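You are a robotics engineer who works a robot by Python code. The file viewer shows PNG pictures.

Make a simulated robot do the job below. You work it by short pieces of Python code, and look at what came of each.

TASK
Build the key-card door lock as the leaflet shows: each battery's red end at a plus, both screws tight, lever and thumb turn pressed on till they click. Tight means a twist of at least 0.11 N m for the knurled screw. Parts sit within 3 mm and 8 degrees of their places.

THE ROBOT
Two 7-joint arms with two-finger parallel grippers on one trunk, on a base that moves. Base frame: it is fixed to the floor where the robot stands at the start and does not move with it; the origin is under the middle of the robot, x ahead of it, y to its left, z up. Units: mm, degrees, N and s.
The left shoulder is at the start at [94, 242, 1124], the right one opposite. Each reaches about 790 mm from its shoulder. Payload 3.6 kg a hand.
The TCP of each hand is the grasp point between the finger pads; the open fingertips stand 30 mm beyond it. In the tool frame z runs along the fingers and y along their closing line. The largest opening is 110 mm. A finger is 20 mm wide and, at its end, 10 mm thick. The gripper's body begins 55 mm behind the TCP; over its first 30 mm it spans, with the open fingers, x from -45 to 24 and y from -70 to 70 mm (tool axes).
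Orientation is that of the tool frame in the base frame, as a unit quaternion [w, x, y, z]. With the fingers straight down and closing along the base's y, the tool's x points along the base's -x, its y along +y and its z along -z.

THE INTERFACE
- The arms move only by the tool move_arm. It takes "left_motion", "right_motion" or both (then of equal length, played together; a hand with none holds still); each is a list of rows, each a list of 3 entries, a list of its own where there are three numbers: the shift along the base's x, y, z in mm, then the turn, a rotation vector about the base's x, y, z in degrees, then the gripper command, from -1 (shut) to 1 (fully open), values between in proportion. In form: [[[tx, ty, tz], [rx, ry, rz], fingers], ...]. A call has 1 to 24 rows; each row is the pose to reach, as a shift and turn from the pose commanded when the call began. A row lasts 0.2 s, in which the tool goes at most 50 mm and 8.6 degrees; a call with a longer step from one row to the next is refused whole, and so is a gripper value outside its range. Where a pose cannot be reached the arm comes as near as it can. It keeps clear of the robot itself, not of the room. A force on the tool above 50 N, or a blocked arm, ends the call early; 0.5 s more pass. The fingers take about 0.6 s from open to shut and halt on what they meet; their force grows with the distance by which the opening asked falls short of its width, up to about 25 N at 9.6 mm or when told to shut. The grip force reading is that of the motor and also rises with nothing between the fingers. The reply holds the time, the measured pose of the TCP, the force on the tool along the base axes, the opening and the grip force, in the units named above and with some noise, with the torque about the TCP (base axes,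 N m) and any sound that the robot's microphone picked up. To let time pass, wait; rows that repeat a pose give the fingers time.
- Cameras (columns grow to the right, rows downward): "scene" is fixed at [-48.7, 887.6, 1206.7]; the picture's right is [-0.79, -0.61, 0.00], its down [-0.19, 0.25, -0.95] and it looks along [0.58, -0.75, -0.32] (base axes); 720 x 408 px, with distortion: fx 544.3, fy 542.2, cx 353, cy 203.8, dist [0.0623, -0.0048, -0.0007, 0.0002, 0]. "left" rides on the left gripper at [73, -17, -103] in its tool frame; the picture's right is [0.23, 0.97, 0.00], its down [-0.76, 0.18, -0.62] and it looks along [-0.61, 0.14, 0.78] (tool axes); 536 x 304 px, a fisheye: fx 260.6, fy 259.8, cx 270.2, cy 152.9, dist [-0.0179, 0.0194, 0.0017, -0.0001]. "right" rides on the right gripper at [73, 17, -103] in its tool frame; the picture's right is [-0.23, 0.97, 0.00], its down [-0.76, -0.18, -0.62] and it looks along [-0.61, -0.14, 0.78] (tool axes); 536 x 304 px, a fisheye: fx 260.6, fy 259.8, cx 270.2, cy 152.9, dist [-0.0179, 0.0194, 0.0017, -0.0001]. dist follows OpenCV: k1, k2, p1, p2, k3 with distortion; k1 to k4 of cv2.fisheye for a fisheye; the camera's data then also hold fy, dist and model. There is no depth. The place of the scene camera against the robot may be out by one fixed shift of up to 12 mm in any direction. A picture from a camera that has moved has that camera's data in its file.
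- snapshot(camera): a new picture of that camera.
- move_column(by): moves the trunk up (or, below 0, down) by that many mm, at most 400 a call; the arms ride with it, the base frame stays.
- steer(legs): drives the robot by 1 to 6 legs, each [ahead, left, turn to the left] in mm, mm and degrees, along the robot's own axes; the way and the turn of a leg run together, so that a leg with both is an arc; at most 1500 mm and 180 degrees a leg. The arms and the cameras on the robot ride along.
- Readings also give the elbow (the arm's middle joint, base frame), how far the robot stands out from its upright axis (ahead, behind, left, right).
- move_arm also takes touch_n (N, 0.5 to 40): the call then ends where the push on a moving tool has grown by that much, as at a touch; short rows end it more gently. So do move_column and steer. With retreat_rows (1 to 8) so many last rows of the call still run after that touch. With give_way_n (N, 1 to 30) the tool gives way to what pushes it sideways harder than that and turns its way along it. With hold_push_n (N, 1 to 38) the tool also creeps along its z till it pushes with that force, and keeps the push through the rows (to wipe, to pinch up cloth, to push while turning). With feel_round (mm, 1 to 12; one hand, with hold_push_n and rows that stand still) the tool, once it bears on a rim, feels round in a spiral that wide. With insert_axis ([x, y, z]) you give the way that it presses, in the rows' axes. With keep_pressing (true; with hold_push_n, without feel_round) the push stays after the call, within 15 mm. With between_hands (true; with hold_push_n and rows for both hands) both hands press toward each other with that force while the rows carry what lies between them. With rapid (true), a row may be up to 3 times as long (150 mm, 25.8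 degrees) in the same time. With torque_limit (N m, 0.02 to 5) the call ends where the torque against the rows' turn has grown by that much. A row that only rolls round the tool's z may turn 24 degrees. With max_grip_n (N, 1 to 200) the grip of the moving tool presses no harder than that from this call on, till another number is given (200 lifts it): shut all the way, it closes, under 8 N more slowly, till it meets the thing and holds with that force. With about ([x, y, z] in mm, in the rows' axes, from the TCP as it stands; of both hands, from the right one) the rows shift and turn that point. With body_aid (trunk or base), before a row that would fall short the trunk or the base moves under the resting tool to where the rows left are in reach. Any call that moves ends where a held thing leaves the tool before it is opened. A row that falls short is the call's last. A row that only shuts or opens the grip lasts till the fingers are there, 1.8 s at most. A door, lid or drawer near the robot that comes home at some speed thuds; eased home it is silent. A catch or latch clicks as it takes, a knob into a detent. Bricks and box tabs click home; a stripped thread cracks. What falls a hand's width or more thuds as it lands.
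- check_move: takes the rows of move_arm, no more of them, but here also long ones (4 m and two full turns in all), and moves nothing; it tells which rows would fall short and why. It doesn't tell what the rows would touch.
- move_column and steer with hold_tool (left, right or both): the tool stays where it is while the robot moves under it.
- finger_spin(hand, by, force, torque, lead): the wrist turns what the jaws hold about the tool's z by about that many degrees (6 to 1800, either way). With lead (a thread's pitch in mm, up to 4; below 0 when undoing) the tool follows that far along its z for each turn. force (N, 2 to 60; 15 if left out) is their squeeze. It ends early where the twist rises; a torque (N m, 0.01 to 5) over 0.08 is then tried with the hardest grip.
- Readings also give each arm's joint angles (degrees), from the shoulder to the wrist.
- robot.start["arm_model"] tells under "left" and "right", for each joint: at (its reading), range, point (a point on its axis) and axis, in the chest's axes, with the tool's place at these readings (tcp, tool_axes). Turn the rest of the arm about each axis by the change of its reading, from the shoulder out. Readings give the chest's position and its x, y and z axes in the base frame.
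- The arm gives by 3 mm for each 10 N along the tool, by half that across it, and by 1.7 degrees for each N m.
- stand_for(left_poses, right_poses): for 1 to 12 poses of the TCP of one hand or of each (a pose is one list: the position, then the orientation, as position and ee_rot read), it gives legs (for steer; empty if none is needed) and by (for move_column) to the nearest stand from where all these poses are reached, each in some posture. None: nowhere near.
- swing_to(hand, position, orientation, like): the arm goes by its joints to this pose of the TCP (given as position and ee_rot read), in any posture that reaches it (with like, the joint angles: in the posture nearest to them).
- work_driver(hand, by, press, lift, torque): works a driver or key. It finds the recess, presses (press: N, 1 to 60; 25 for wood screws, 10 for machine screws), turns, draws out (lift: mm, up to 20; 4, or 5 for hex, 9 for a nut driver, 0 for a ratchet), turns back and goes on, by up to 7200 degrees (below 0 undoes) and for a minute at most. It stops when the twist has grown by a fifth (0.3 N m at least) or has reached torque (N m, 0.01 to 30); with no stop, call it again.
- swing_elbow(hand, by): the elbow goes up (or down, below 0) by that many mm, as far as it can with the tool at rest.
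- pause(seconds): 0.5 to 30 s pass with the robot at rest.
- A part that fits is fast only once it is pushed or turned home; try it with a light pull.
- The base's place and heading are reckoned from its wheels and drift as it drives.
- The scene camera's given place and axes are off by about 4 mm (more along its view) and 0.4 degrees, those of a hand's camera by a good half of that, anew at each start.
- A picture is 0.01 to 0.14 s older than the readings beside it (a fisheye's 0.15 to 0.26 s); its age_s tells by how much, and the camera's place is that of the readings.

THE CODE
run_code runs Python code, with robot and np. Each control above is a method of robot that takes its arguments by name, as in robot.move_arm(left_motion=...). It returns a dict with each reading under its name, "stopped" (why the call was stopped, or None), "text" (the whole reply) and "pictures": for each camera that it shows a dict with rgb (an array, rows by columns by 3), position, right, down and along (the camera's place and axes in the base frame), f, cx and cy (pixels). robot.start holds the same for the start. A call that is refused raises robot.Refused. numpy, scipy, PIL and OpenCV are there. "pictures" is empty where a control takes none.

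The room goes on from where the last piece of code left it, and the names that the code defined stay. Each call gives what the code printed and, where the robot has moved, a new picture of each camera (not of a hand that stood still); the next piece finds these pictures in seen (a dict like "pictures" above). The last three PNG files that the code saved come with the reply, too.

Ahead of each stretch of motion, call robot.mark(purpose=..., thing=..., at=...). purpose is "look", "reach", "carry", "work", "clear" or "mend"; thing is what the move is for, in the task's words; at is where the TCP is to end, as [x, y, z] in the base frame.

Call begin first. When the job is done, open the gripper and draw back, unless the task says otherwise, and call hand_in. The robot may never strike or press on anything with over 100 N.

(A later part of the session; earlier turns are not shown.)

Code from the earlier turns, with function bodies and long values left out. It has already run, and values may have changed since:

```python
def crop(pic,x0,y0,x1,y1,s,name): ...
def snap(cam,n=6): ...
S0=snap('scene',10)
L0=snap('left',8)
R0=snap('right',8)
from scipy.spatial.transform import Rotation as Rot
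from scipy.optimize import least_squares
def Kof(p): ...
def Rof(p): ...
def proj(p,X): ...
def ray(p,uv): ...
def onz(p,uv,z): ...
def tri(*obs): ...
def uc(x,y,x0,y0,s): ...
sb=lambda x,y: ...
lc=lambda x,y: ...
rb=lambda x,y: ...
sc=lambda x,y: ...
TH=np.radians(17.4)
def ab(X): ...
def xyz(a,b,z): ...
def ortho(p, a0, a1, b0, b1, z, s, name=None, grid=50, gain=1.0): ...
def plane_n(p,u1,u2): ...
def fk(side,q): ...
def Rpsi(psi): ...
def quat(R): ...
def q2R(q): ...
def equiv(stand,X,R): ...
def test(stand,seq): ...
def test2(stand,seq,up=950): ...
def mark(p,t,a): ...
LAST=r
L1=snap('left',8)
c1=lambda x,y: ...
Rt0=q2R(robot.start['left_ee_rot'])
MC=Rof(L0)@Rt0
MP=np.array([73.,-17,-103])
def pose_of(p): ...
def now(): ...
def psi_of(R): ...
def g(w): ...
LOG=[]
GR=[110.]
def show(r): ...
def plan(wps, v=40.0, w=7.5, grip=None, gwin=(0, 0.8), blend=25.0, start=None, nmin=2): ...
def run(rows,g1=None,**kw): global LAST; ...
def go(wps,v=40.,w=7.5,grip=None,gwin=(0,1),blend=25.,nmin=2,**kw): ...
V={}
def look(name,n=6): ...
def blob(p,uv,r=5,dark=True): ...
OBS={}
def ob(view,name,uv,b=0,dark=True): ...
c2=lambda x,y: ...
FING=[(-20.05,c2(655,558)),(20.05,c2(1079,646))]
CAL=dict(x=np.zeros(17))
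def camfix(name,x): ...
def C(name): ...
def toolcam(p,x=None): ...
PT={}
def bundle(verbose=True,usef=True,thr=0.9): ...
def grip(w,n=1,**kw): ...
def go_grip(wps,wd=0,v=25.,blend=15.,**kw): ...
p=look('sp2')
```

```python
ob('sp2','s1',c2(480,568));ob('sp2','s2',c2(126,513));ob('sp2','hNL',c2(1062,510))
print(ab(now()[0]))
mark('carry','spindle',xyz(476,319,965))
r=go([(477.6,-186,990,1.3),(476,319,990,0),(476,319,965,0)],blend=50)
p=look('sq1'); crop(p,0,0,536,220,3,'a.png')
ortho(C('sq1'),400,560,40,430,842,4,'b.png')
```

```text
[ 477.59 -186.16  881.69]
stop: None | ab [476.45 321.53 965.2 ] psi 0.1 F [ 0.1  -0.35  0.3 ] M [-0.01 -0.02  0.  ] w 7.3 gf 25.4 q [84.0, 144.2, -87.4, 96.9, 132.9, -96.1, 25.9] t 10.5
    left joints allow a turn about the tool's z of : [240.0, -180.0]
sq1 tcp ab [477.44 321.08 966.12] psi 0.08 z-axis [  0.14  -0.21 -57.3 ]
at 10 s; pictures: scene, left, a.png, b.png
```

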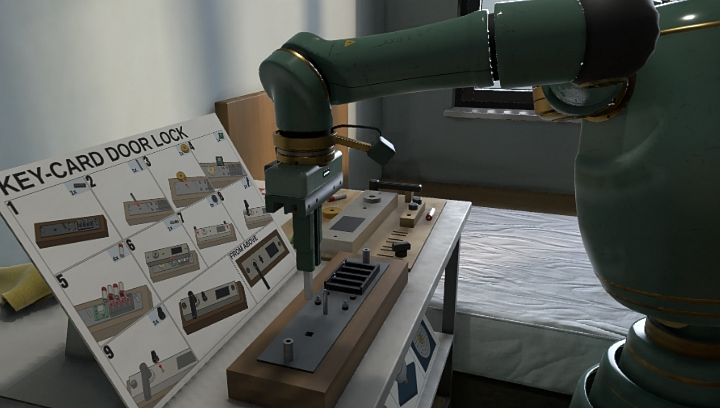

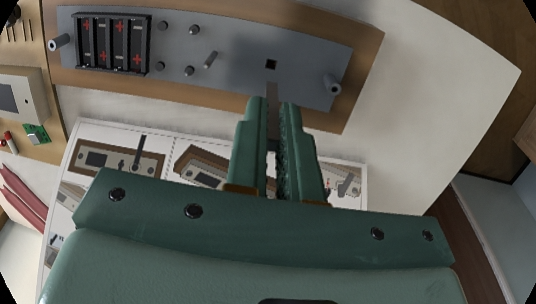

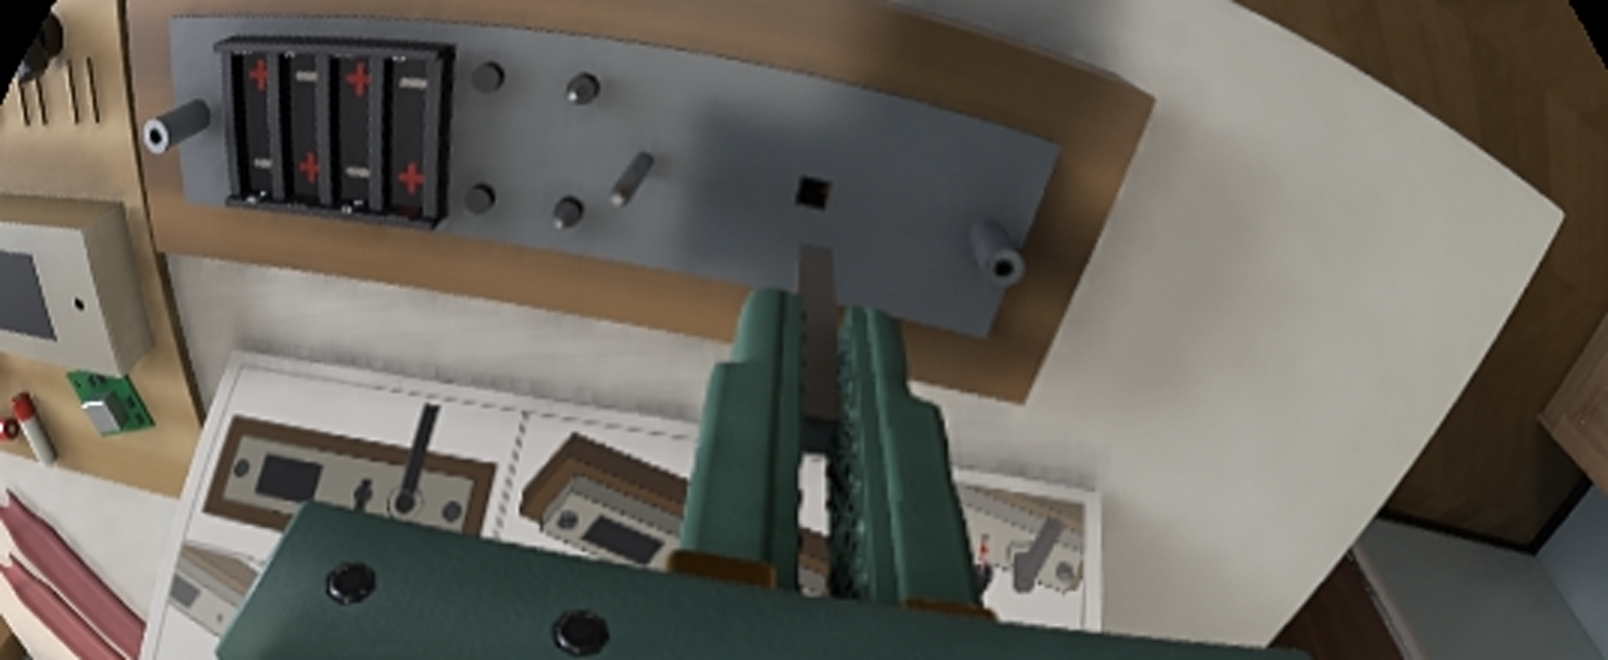

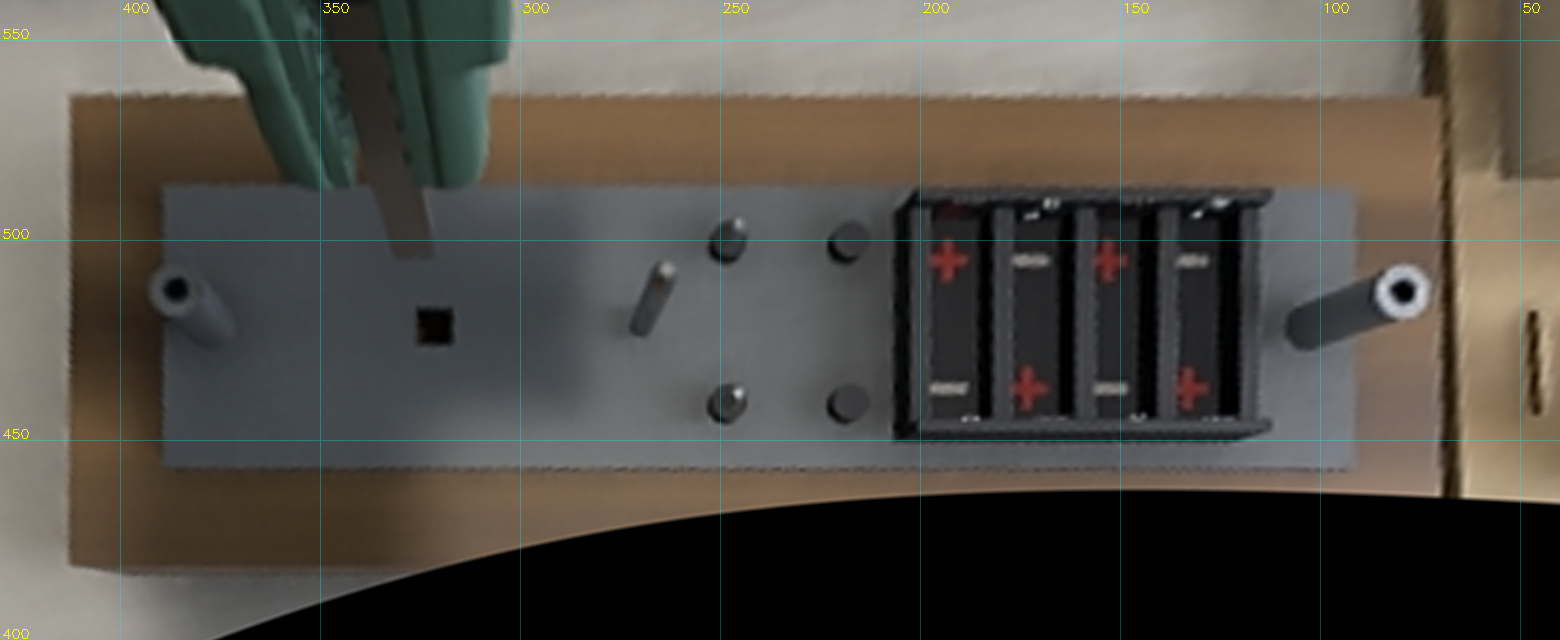

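```python
print(LOG[-1]['cam']['position'],seen['left']['position'],V['sq1']['position'])
S2=snap('scene',10)
def gam(im,gm=1.5): return np.clip(255*(im/255.)**(1/gm),0,255).astype(np.uint8)
crop(gam(S2['rgb']),260,230,400,370,10,'a.png')
crop(gam(V['sq1']['rgb'],1.3),180,30,360,150,9,'b.png')
crop(gam(V['sq1']['rgb'],1.6),30,0,210,100,9,'c.png')
```

```text
Traceback (most recent call last):
  File "code14", line 1, in <module>
    print(LOG[-1]['cam']['position'],seen['left']['position'],V['sq1']['position'])
          ~~~~~~~^^^^^^^
KeyError: 'cam'
at 10 s; pictures: none, as the robot has not moved
```

```python
print(seen['left']['position'] if 'left' in seen else None,V['sq1']['position'])
S2=snap('scene',10)
def gam(im,gm=1.5): return np.clip(255*(im/255.)**(1/gm),0,255).astype(np.uint8)
crop(gam(S2['rgb']),260,230,400,370,10,'a.png')
crop(gam(V['sq1']['rgb'],1.3),180,30,360,150,9,'b.png')
crop(gam(V['sq1']['rgb'],1.6),30,0,210,100,9,'c.png')
```

```text
[ 294.7  411.3 1069. ] [ 294.7  411.3 1069. ]
at 10 s; pictures: a.png, b.png, c.png
```

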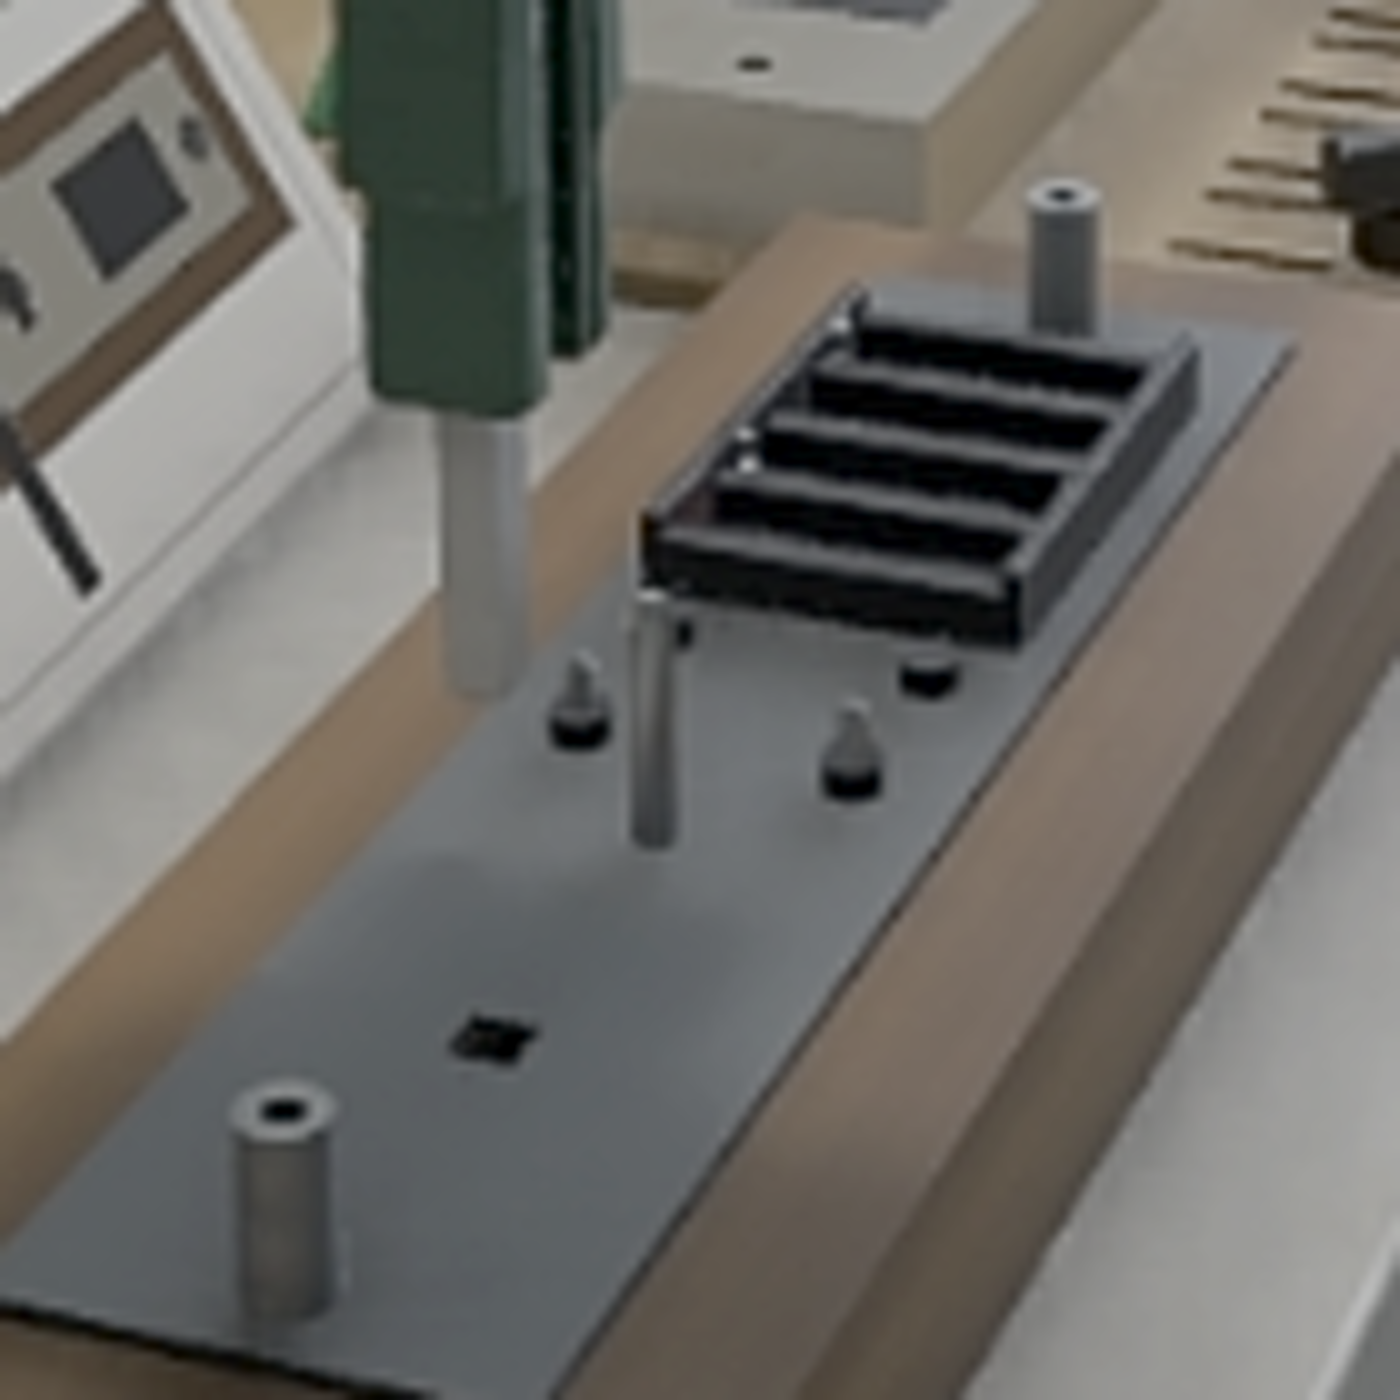

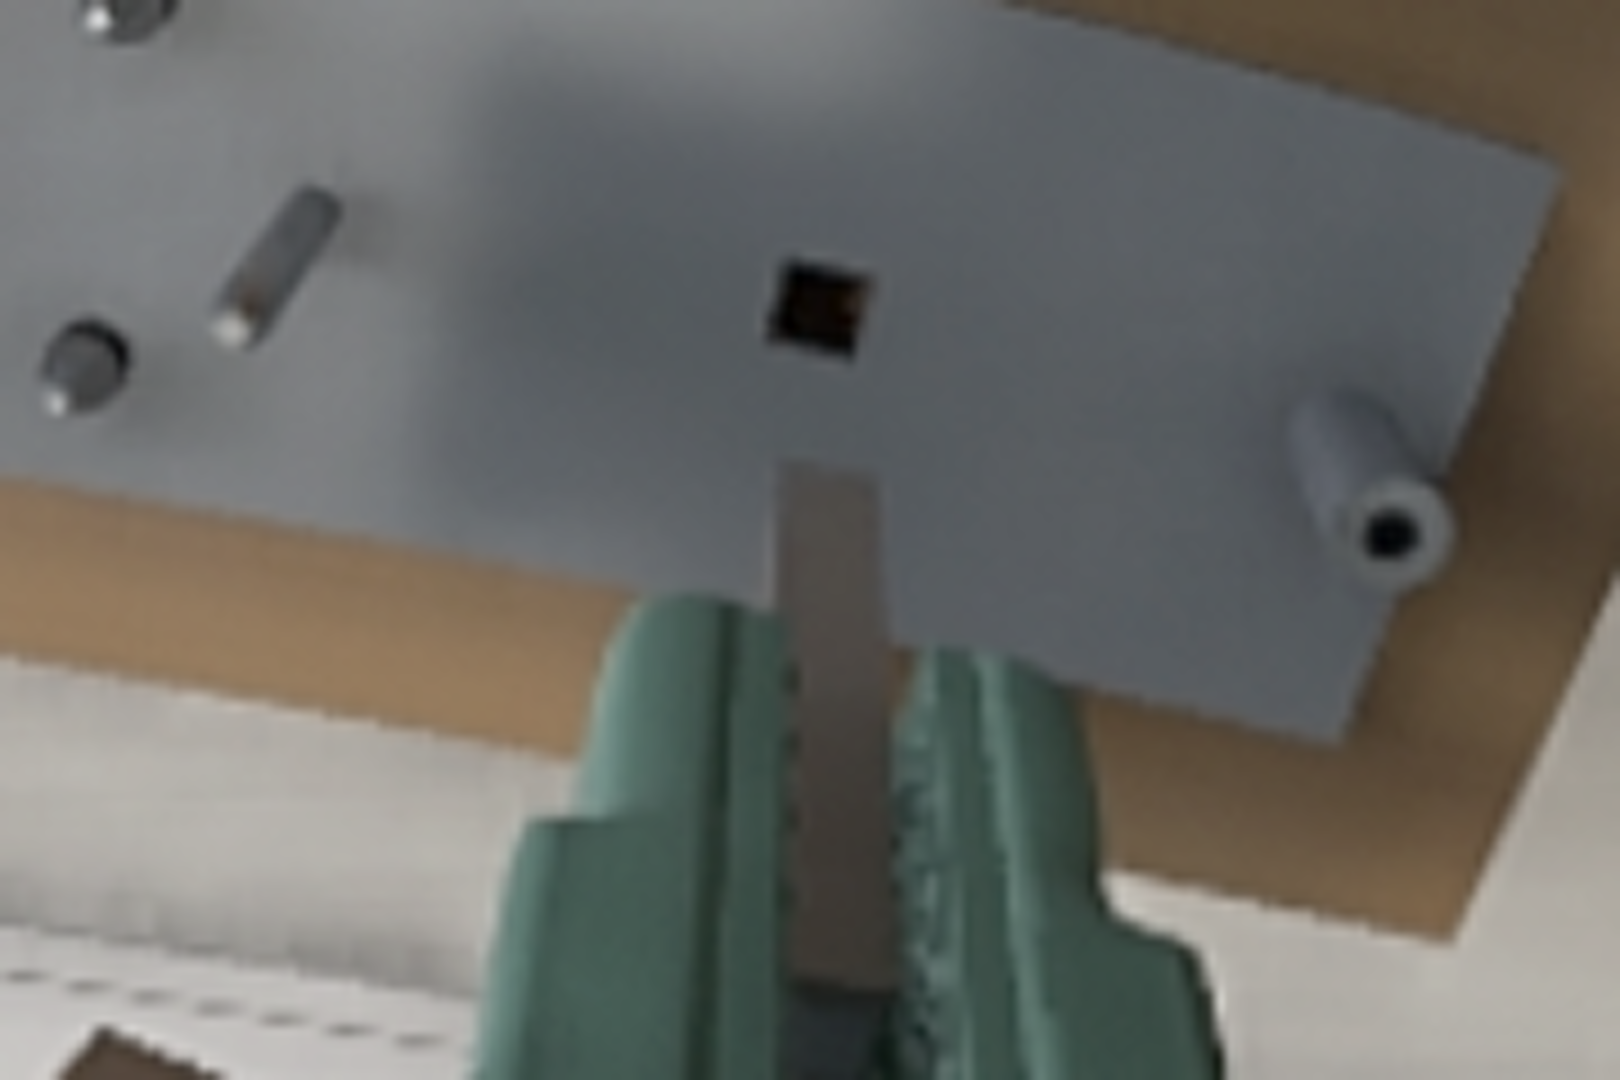

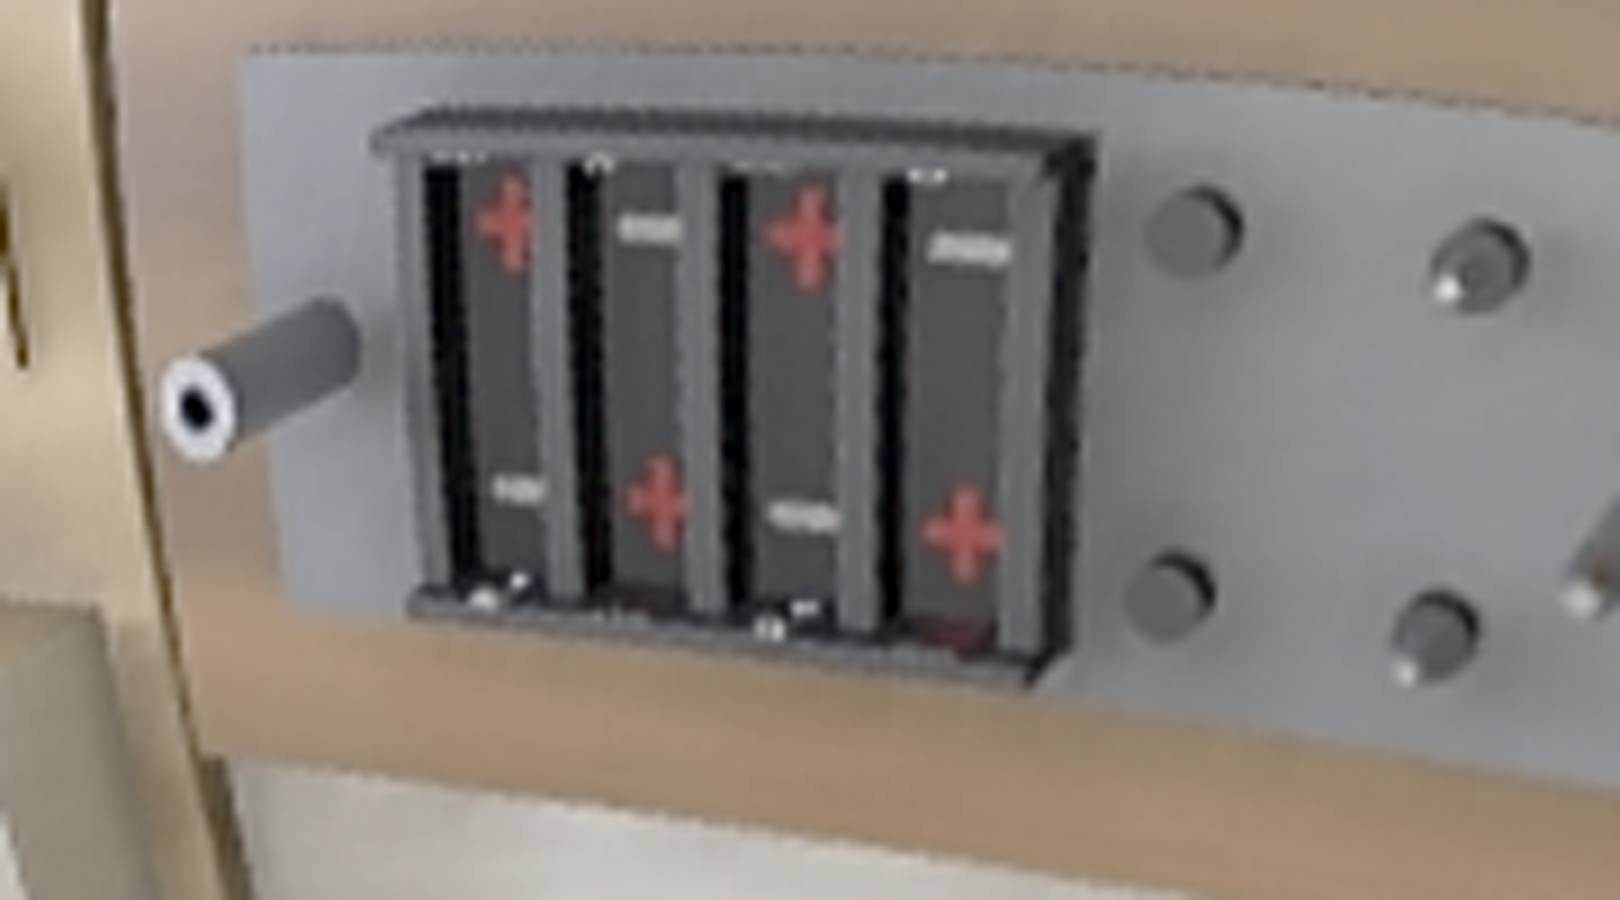

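```python
sa=lambda x,y:uc(x,y,260,230,10); hb=lambda x,y:uc(x,y,180,30,9); hc=lambda x,y:uc(x,y,30,0,9)
ob('S','postL',sa(283,1110));ob('S','postR',sa(1063,194));ob('S','sq',sa(493,1040));ob('S','pin',sa(652,596));ob('S','pgF',sa(581,659));ob('S','pgN',sa(854,704));ob('S','plNR',sa(1300,340))
ob('S','plFL',sb(184,997));ob('S','plNL',sb(467,1057))
ob('sq1','postL',hb(1391,535),5);ob('sq1','sq',hb(820,310));ob('sq1','pin',hb(233,327));ob('sq1','pgF',hb(60,399));ob('sq1','pgN',hc(1451,285));ob('sq1','postR',hc(196,408))
ob('sq1','plNL',hb(1562,172));ob('sq1','plFL',hb(1340,745));ob('sq1','plNR',hc(243,52));ob('sq1','H1',lc(79,303),4);ob('sq1','rNL',lc(31,255));ob('sq1','rFL',lc(56,342))
ob('L0','plNL',lc(1246,126));ob('L0','plFL',lc(1229,247));ob('L0','plNR',lc(661,136))
ob('S','tip',sa(503,701));ob('sq1','tip',hb(878,479))
import inspect
def bundle(verbose=True,usef=True,thr=0.9,sv=.5):
    names=sorted({n for v,n in OBS if sum(1 for vv,nn in OBS if nn==n)>1})
    views=sorted({v for v,n in OBS if n in names})
    X0=np.array([tri(*[(C(v),uv) for (v,nn),uv in OBS.items() if nn==n])[0] for n in names])
    sig=np.array([1.5]*3+[.2]*3+[3,3,.4]+[7]*3+[.35]*3+[1.5,.7])
    idx={v:[(names.index(n),uv) for (vv,n),uv in OBS.items() if vv==v and n in names] for v in views}
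    nv=len(views)
    def res(z,det=False):
        x=z[:17];dv=z[17:17+6*nv].reshape(-1,6);X=z[17+6*nv:].reshape(-1,3);out=[x/sig,(dv/np.r_[[sv]*3,[.07]*3]).ravel()];D={}
        for k,v in enumerate(views):
            c=adj(camfix(v,x),dv[k])
            e=proj(c,X[[i for i,_ in idx[v]]])-np.array([u for _,u in idx[v]]); out.append(e.ravel()/.35); D[v]=e
        if usef:
            e=proj(toolcam('L1',x),[[9.5+x[15],y,30+x[16]] for y,_ in FING])-np.array([u for _,u in FING]); out.append(e.ravel()/.5); D['f']=e
        return D if det else np.concatenate(out)
    s=least_squares(res,np.r_[CAL['x'],np.zeros(6*nv),X0.ravel()],loss='soft_l1',f_scale=2.,max_nfev=25)
    CAL['x']=s.x[:17]; X=s.x[17+6*nv:].reshape(-1,3)
    for v,d in zip(views,s.x[17:17+6*nv].reshape(-1,6)): DV[v]=d
    sd=np.sqrt(np.diag(np.linalg.pinv(s.jac.T@s.jac)))
    for n,x in zip(names,X): PT[n]=x
    if verbose:
        print('mount',s.x[:6],'sd',sd[:6],'\nodo',s.x[6:9],'scene',s.x[9:15],'fing',s.x[15:17])
        D=res(s.x,True)
        for v in views: print(v,'rms %.2f'%np.sqrt((D[v]**2).mean()),ab(DV[v][:3]),[(names[i],np.round(e,1).tolist()) for (i,_),e in zip(idx[v],D[v]) if np.abs(e).max()>thr])
        if usef: print('f',D['f'].ravel())
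    return names
DV={}
def adj(c,d):
    c['position']=c['position']+d[:3]
    M=np.array([c['right'],c['down'],c['along']])@Rot.from_rotvec(d[3:],degrees=True).as_matrix().T
    c['right'],c['down'],c['along']=M; return c
def C(name): return adj(camfix(name,CAL['x']),DV.get(name,np.zeros(6)))
for n in bundle(): print(n,ab(PT[n]))
print('tip centre',ab(PT['tip'])+[4,-4,0])
```

```text
mount [ 2.44 -0.42  2.69 -0.03 -0.11  0.01] sd [1.03 0.4  1.33 0.1  0.13 0.1 ] 
odo [ 1.77  1.47 -0.37] scene [ 7.35 -2.51  5.09  0.36 -0.24 -0.32] fing [ 1.74 -0.41]
L0 rms 0.20 [0.06 0.02 0.35] []
L1 rms 0.27 [0.28 0.41 0.25] []
S rms 0.25 [ 0.03 -0.02  0.02] [('H1', [-0.0, -1.3])]
sp1 rms 0.23 [ 0.04  0.1  -0.3 ] []
sp2 rms 0.14 [-0.19 -0.28 -0.24] []
sq1 rms 0.11 [-0.21 -0.21 -0.08] []
f [ 0.44  0.13 -0.62 -0.13]
H1 [572.14  -2.75 833.93]
H2 [ 572.02 -171.45  834.62]
H3 [ 572.47 -279.91  833.92]
cFR [ 614.4  -296.85  829.95]
cNR [ 533.92 -295.52  832.61]
hFL [ 493.33 -164.4   824.45]
hNL [ 463.33 -165.16  824.24]
pgF [497.83 248.16 853.28]
pgN [457.69 248.35 853.59]
pin [477.83 269.23 876.72]
plFL [513.89 389.31 841.1 ]
plNL [443.46 389.06 841.13]
plNR [441.81  89.98 839.84]
postL [478.65 377.   865.06]
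postR [477.39 101.05 864.44]
rFL [595.99 -30.33 835.15]
rFR [ 596.27 -109.88  834.87]
rNL [548.28 -30.56 834.93]
rNR [ 549.05 -111.1   835.18]
rose [ 572.4  -224.1   843.91]
s1 [ 481.   -225.35  832.84]
s2 [ 482.03 -266.14  833.24]
sp [ 478.41 -184.7   877.71]
sq [478.47 321.14 840.89]
tip [474.27 325.07 891.21]
tip centre [478.27 321.07 891.21]
at 10 s; pictures: none, as the robot has not moved
```

```python
def rel(d,dpsi=0,n=None,v=25.,w=None,**kw):
    D=xyz(*d); n=n or max(1,int(np.ceil(max(np.linalg.norm(D)/v,abs(dpsi)/7.5))))
    gw=GR[0] if w is None else w
    return run([[[float(x) for x in D*(i+1)/n],[0,0,float(dpsi*(i+1)/n)],g(gw)] for i in range(n)],**kw)
mark('carry','spindle',xyz(477.6,321.1,896))
r=rel((0.2,0.05,-45),dpsi=-0.3,n=3)
r=rel((0,0,-32),v=3,touch_n=6)
print(r['text'])
p=look('sq2'); crop(gam(p['rgb'],1.3),180,30,360,150,9,'b.png')
S3=snap('scene',6); crop(gam(S3['rgb']),260,230,400,370,7,'a.png')
```

```text
stop: None | ab [476.89 320.25 919.5 ] psi 0.1 F [-1.   -0.52 -0.7 ] M [0.01 0.05 0.  ] w 7.3 gf 24.6 q [89.4, 142.8, -94.4, 97.4, 126.0, -91.5, 25.3] t 11.5
    left joints allow a turn about the tool's z of : [230.0, -190.0]
stop: stopped in row 3 (left hand): the force on the tool changed by as much as was asked; the commanded pose now lies on the row's line, as far along as the tool got | ab [474.39 320.29 916.9 ] psi 0.1 F [-0.29  0.09  1.7 ] M [0.05 0.   0.  ] w 7.3 gf 24.8 q [89.7, 142.9, -95.0, 97.5, 125.4, -91.0, 25.1] t 12.7
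    left joints allow a turn about the tool's z of : [230.0, -190.0]
    stopped in row 3 (left hand) : the force on the tool changed by as much as was asked; the commanded pose now lies on the row's line, as far along as the tool got
clock: 12.7
left_position: [356.9, 447.5, 916.9]
left_ee_rot: [0.002, -0.152, 0.988, -0.002]
left_contact_force: [-0.3, 0.0, 1.7]
left_moment: [0.05, 0.02, 0.0]
left_grip_width: 7.3
left_grasp_force: 24.8
left_joint angles: [89.7, 142.9, -95.0, 97.5, 125.4, -91.0, 25.1]
left_elbow: [100.8, 326.1, 1169.6]
right_position: [304.3, -317.6, 1057.7]
right_ee_rot: [-0.001, 0.238, 0.971, 0.0]
right_contact_force: [-0.7, 0.3, -1.6]
right_moment: [0.0, 0.01, -0.02]
right_grip_width: 109.8
right_grasp_force: 0.0
right_joint angles: [115.7, 17.6, -77.9, 119.0, -111.6, 120.4, -117.1]
right_elbow: [212.5, -588.1, 1202.1]
left joints allow a turn about the tool's z of: [230.0, -190.0]
trunk travel left (down, up): [-240.0, 523.0]
robot x, y, heading: [8.8, -137.0, -27.5]
stands out: [457.0, 321.0, 734.0, 371.0]
chest position: [75.0, -169.3, 1125.7]
chest axes: [[0.868, -0.4517, -0.2065], [0.4616, 0.8871, 0.0], [0.1832, -0.0953, 0.9784]]
stopped in row 3 (left hand): the force on the tool changed by as much as was asked; the commanded pose now lies on the row's line, as far along as the tool got
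sq2 tcp ab [476.76 320.75 916.24] psi 0.08 z-axis [  0.09  -0.26 -57.3 ]
at 13 s; pictures: scene, left, b.png, a.png
```

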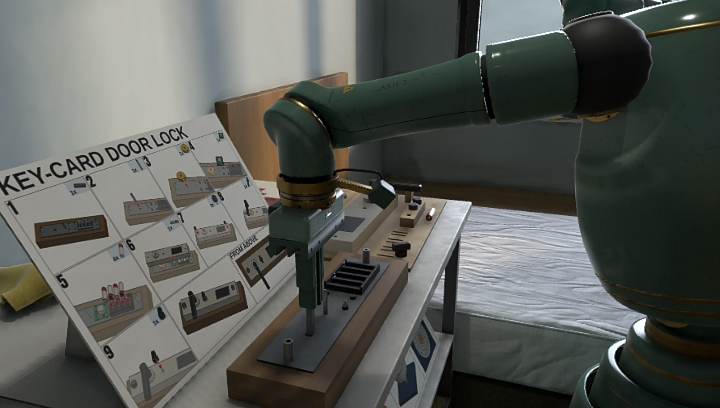

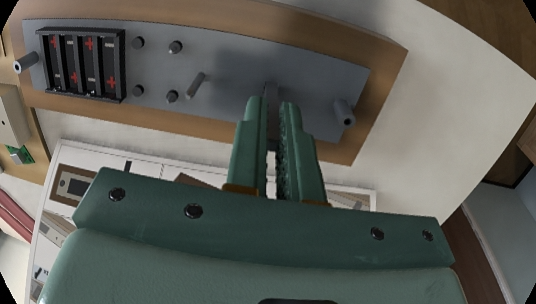

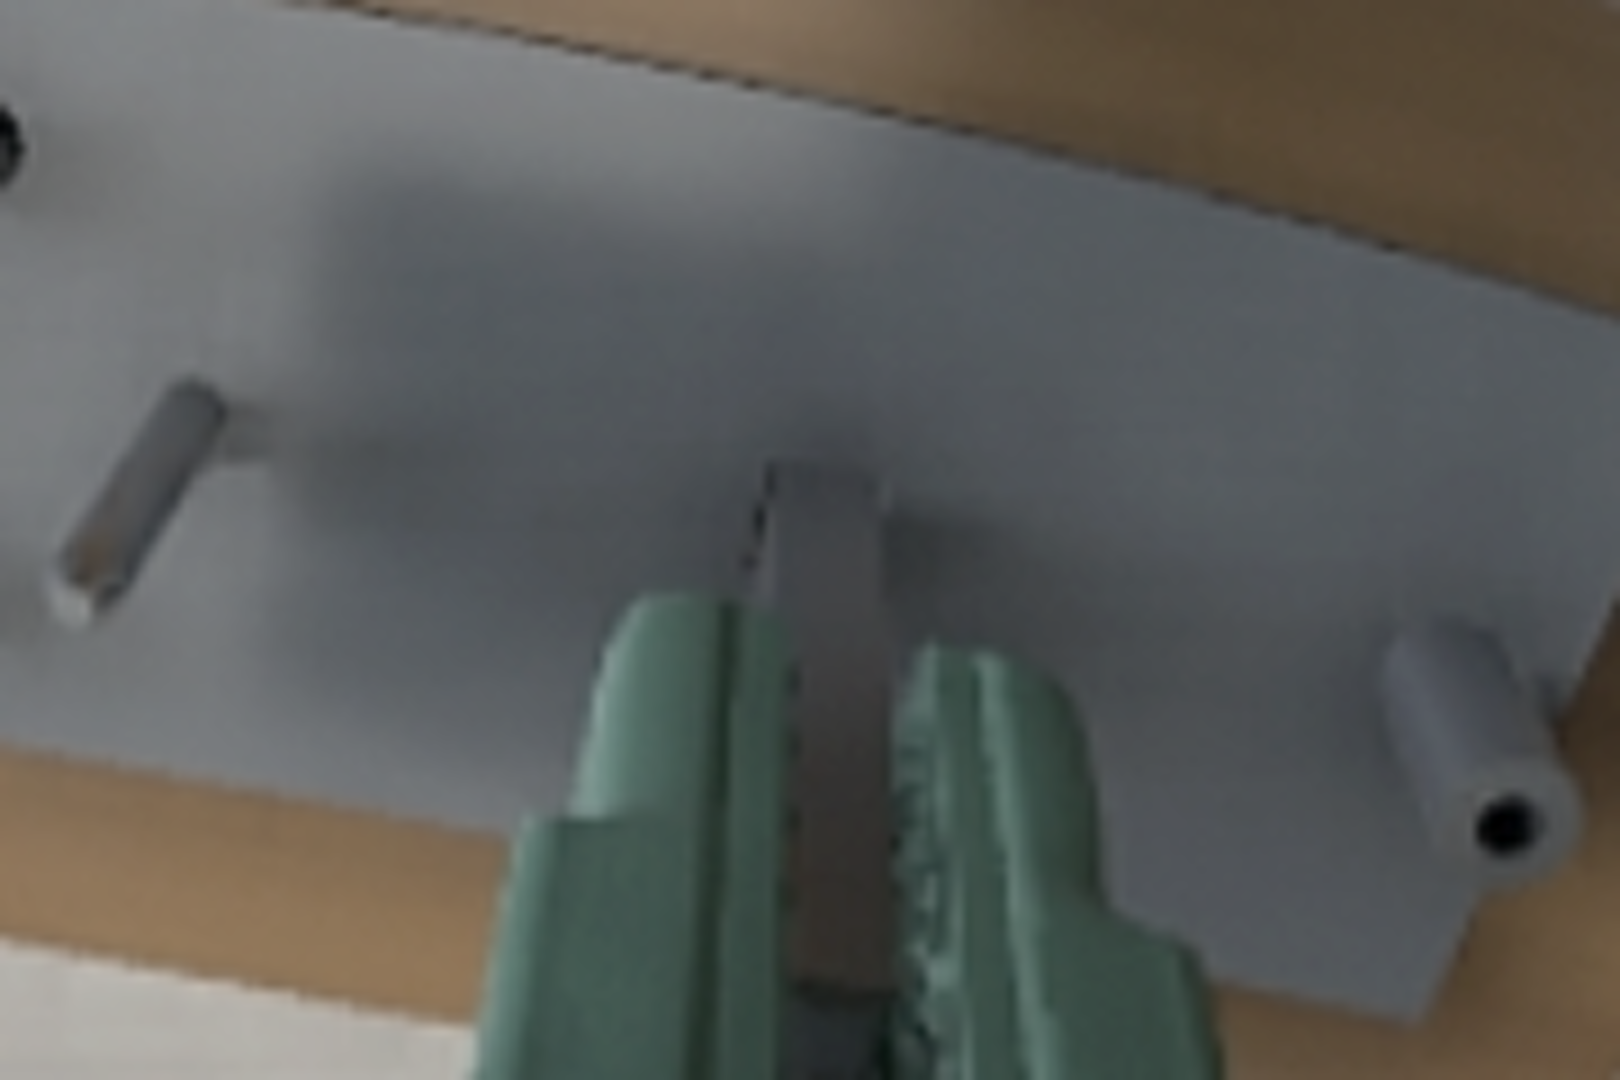

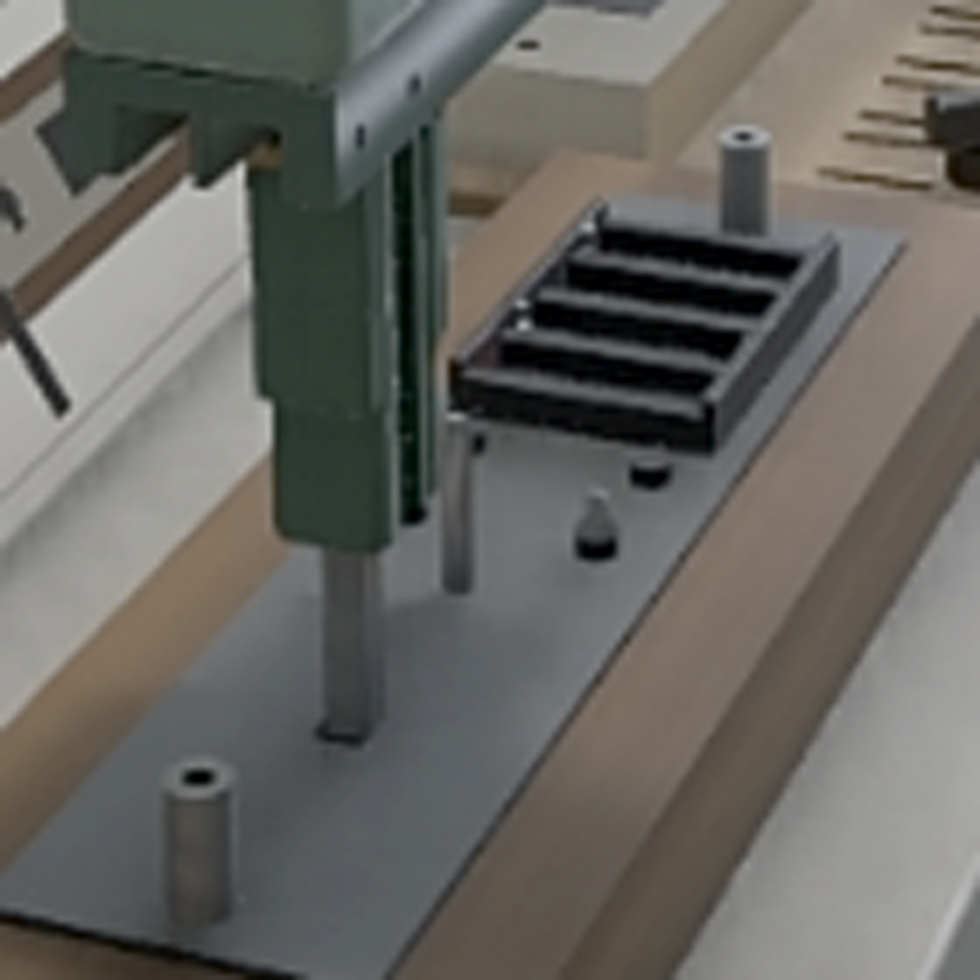

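```python
ob('sq2','postL',hb(1508,825),6);ob('sq2','pin',hb(80,595));ob('sq2','plFL',hb(1420,1026))
for n,b_ in (('postR',3),):
    uv=proj(C('sq2'),PT[n])[0]; ob('sq2',n,uv,b_); print(uv,OBS[('sq2',n)])
s7=lambda x,y:uc(x,y,260,230,7)
ob('sq2','tip2',hb(878,479));ob('S','tip2',s7(367,738))
bundle()
print(ab(PT['sq']),ab(PT['tip2'])+[4,-4,0], ab(PT['tip']-V['sq1']['tcp']-DV['sq1'][:3]+V['sq2']['tcp']+DV['sq2'][:3])+[4,-4,0])
crop(gam(S3['rgb']),295,320,325,345,24,'a.png')
```

```text
[16.15 64.99] [16.51 66.93]
mount [ 2.58 -0.39  2.68 -0.04 -0.14  0.07] sd [1.03 0.4  1.33 0.1  0.13 0.1 ] 
odo [ 2.19  1.62 -0.38] scene [ 7.8  -1.55  4.82  0.37 -0.3  -0.39] fing [ 1.78 -0.41]
L0 rms 0.20 [0.07 0.02 0.27] []
L1 rms 0.27 [0.27 0.42 0.26] []
S rms 0.26 [ 0.03 -0.02  0.02] [('H1', [-0.0, -1.4])]
sp1 rms 0.23 [ 0.07  0.08 -0.29] []
sp2 rms 0.14 [-0.14 -0.3  -0.23] []
sq1 rms 0.15 [ 0.29 -0.2  -0.2 ] []
sq2 rms 0.20 [-0.65  0.04  0.17] []
f [ 0.45  0.17 -0.62 -0.17]
[479.18 321.12 840.65] [477.09 320.98 842.08] [477.3  320.97 841.5 ]
at 13 s; pictures: a.png
```

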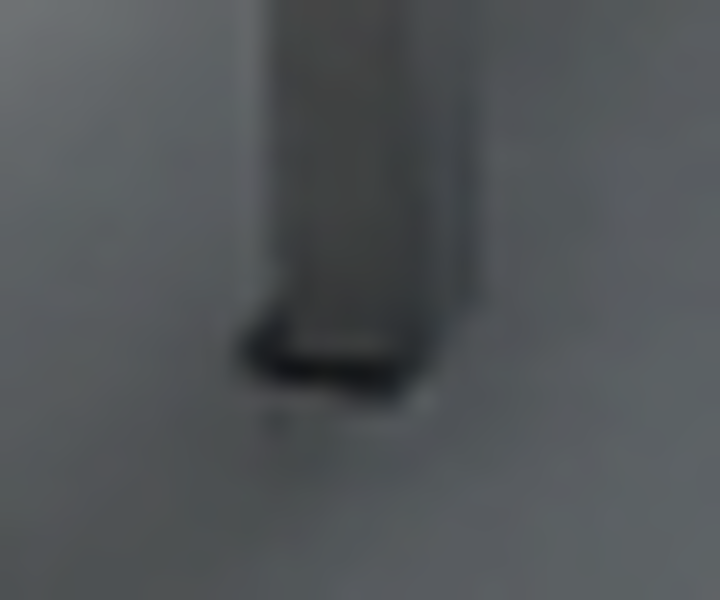

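```python
def path(pts,w=None,**kw):
    gw=GR[0] if w is None else w
    return run([[[float(x) for x in xyz(*q[:3])],[0,0,float(q[3]) if len(q)>3 else 0.],g(gw)] for q in pts],**kw)
r=path([(1.5,0.1,0.5)]+[(1.5,0.1,-2.5*i) for i in range(1,12)],touch_n=6)
p=look('sq3'); crop(gam(p['rgb'],1.3),180,30,360,150,7,'b.png')
```

```text
stop: stopped in row 12 (left hand): the force on the tool changed by as much as was asked; the commanded pose now lies on the row's line, as far along as the tool got | ab [478.25 321.91 893.4 ] psi 0.1 F [-0.13  1.93  2.4 ] M [0.07 0.03 0.01] w 7.3 gf 24.8 q [91.4, 141.7, -98.6, 97.0, 122.4, -87.8, 24.3] t 15.7
    left joints allow a turn about the tool's z of : [230.0, -190.0]
    stopped in row 12 (left hand) : the force on the tool changed by as much as was asked; the commanded pose now lies on the row's line, as far along as the tool got
sq3 tcp ab [477.16 319.04 895.08] psi 0.04 z-axis [  0.01  -0.1  -57.3 ]
at 16 s; pictures: scene, left, b.png
```

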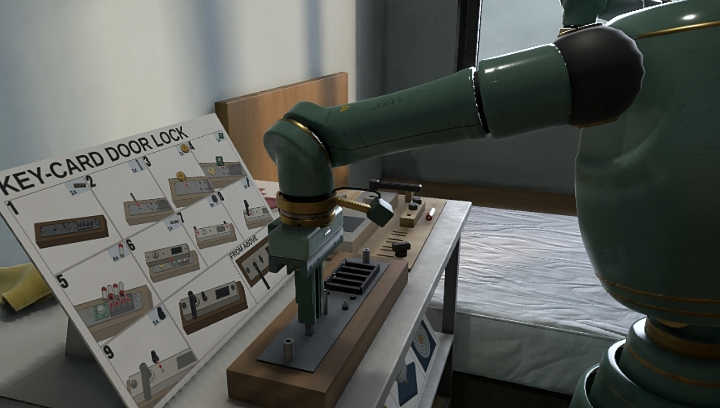

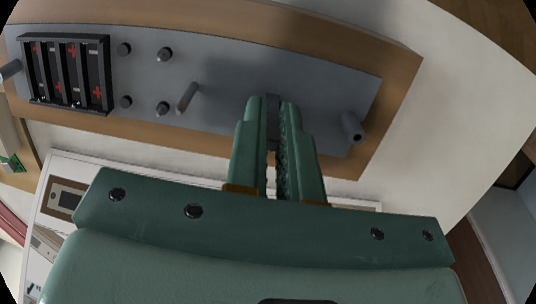

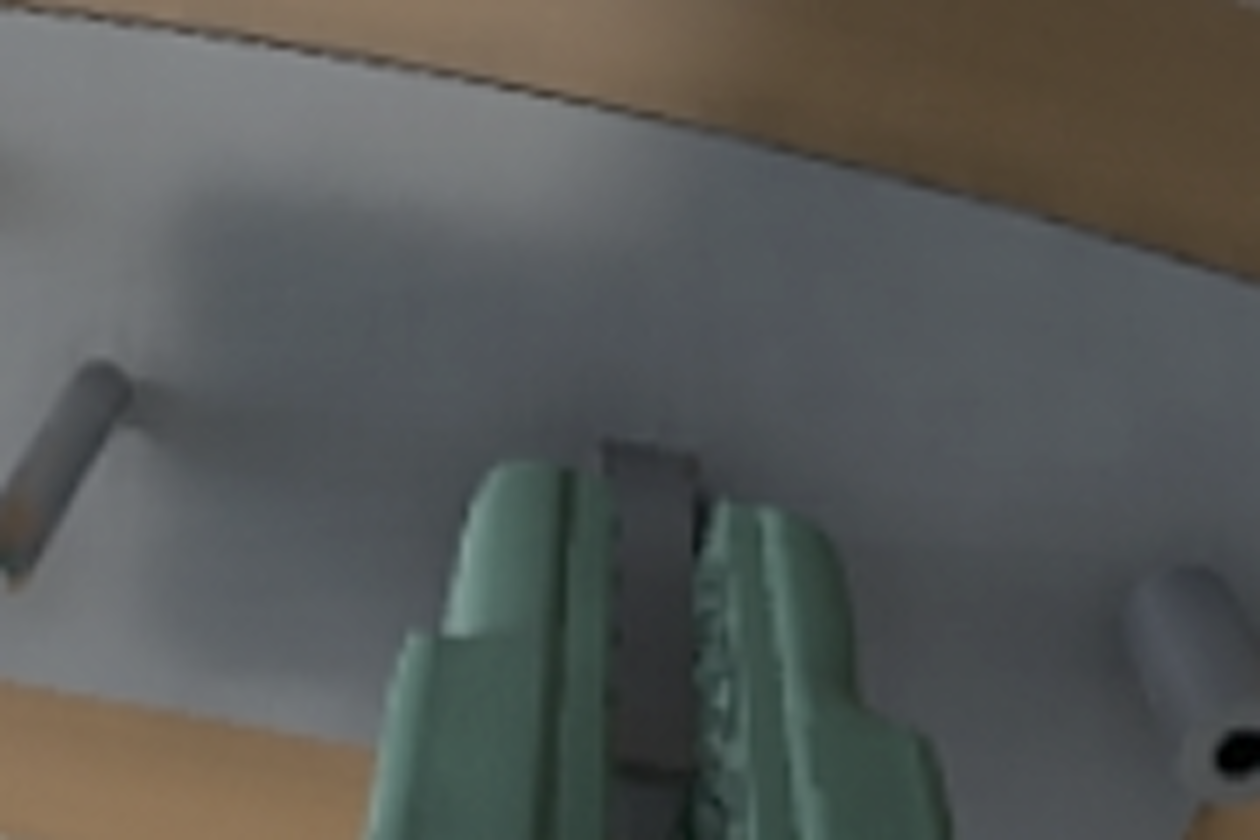

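```python
EST=dict(p=(np.array(LAST['left_position'])+V['sq3']['tcp']+xyz(478.3,320.8,894.2))/3,P=np.ones(3)*.3,R=V['sq3']['R'])
def kupd(z,s2=.64):
    K=EST['P']/(EST['P']+s2); EST['p']=EST['p']+K*(z-EST['p']); EST['P']=(1-K)*EST['P']
def after(r,delta=None,loose=None):
    global LAST
    LAST=r; LOG.append({k:v for k,v in r.items() if k!='pictures'})
    if delta is not None: EST['p']=EST['p']+delta
    EST['P']=EST['P']+(.15 if loose is None else np.array(loose,float))
    z=np.array(r['left_position'])
    if np.linalg.norm(z-EST['p'])>4.5: EST['P']=EST['P']+np.where(np.abs(z-EST['p'])>2.5,100,0)
    kupd(z); pc,Rc=pose_of(robot.snapshot(camera='left')['pictures']['left']); kupd(pc)
    EST['R']=Rot.from_matrix([Rc,q2R(r['left_ee_rot'])]).mean().as_matrix()
    show(r); return r
def now(): return EST['p'].copy(),EST['R'].copy()
def show(r):
    print('stop:',(r['stopped'] or '')[:110],'| est',ab(EST['p']),'read',ab(r['left_position']),'psi %.1f'%psi_of(EST['R']),'tilt',(ab(EST['R'][:,2])*57.3)[:2],'\n   F',ab(r['left_contact_force']),'M',ab(r['left_moment']),'w',r['left_grip_width'],'gf',r['left_grasp_force'],'q',r['left_joint angles'],'t',r['clock'])
    for k in r:
        if k not in robot.start and not k.startswith('stopped in') and 'joints allow' not in k: print('   ',k,':',r[k])
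def run(rows,g1=None,**kw):
    r=robot.move_arm(left_motion=rows,**kw)
    GR[0]=(rows[-1][2]+1)*55
    loose=None
    if r['stopped'] or 'hold_push_n' in kw: loose=[.5,.5,400]
    if 'feel_round' in kw or 'give_way_n' in kw or 'about' in kw: loose=[100,100,400]
    return after(r,np.array(rows[-1][0]),loose)
mark('work','spindle',xyz(478,321,893))
r=path([(0,0,0)]*4,hold_push_n=12)
```

```text
stop:  | est [478.01 320.77 893.57] read [477.93 321.91 893.3 ] psi 0.1 tilt [ 0.3  -0.11] 
   F [-0.43  1.29 12.3 ] M [0.08 0.04 0.  ] w 7.3 gf 25.0 q [91.5, 141.7, -98.7, 96.9, 122.3, -87.6, 24.2] t 16.7
    left_mean force : [-0.22, 1.69, 7.86]
    right_mean force : [-0.18, 0.11, -0.19]
at 17 s; pictures: scene
```

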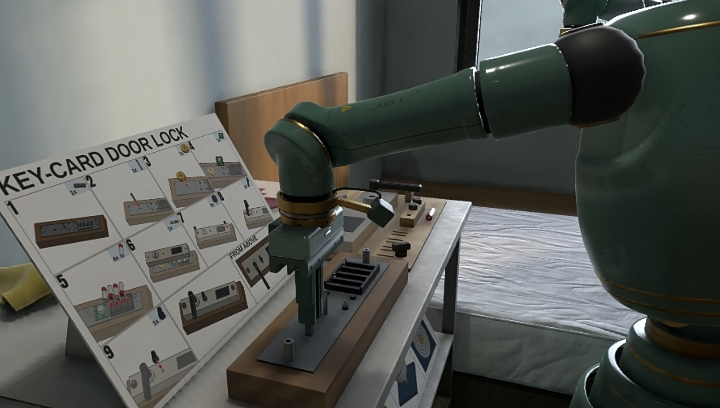

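```python
ob('L1','hub',c1(926,805),5);ob('S','hub',sc(468,407),4)
X,e=tri((C('L1'),OBS[('L1','hub')]),(C('S'),OBS[('S','hub')])); h=ab(X); print(h,e)
mark('clear','spindle',xyz(478,321,960))
r=grip(54)
EST['P']+=np.array([.3,.3,3]); kupd(np.array(r['left_position']))
mark('reach','yellow hub',xyz(h[0],h[1],880))
r=go([(478,321,975,0),(560,60,975,-10),(h[0],h[1],955,-17),(h[0],h[1],880,-17)],blend=45)
p=look('hub1'); crop(gam(p['rgb'],1.2),130,0,400,200,6,'a.png')
ortho(C('hub1'),600,730,-260,-100,h[2],8,'b.png',grid=10)
```

```text
[ 650.53 -181.65  817.13] [0.36, 0.36]
stop:  | est [478.3  320.93 893.73] read [478.72 322.08 893.  ] psi 0.1 tilt [ 0.16 -0.25] 
   F [-0.31 -0.32 -0.8 ] M [-0.01  0.03  0.05] w 53.9 gf 0.1 q [91.2, 141.6, -98.7, 96.8, 122.6, -87.6, 24.1] t 19.1
    left_mean force : [-0.17, 0.08, -0.03]
    right_mean force : [-0.32, 0.2, -0.06]
stop:  | est [ 650.92 -182.47  877.6 ] read [ 651.11 -182.88  876.4 ] psi -17.2 tilt [0.09 0.04] 
   F [ 0.48 -0.15  0.9 ] M [0. 0. 0.] w 53.9 gf 0.1 q [59.2, 59.1, -38.6, 87.4, 113.1, -126.2, 88.9] t 23.9
hub1 tcp ab [ 651.31 -183.29  876.56] psi -17.23 z-axis [  0.04   0.01 -57.3 ]
at 24 s; pictures: scene, left, a.png, b.png
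```

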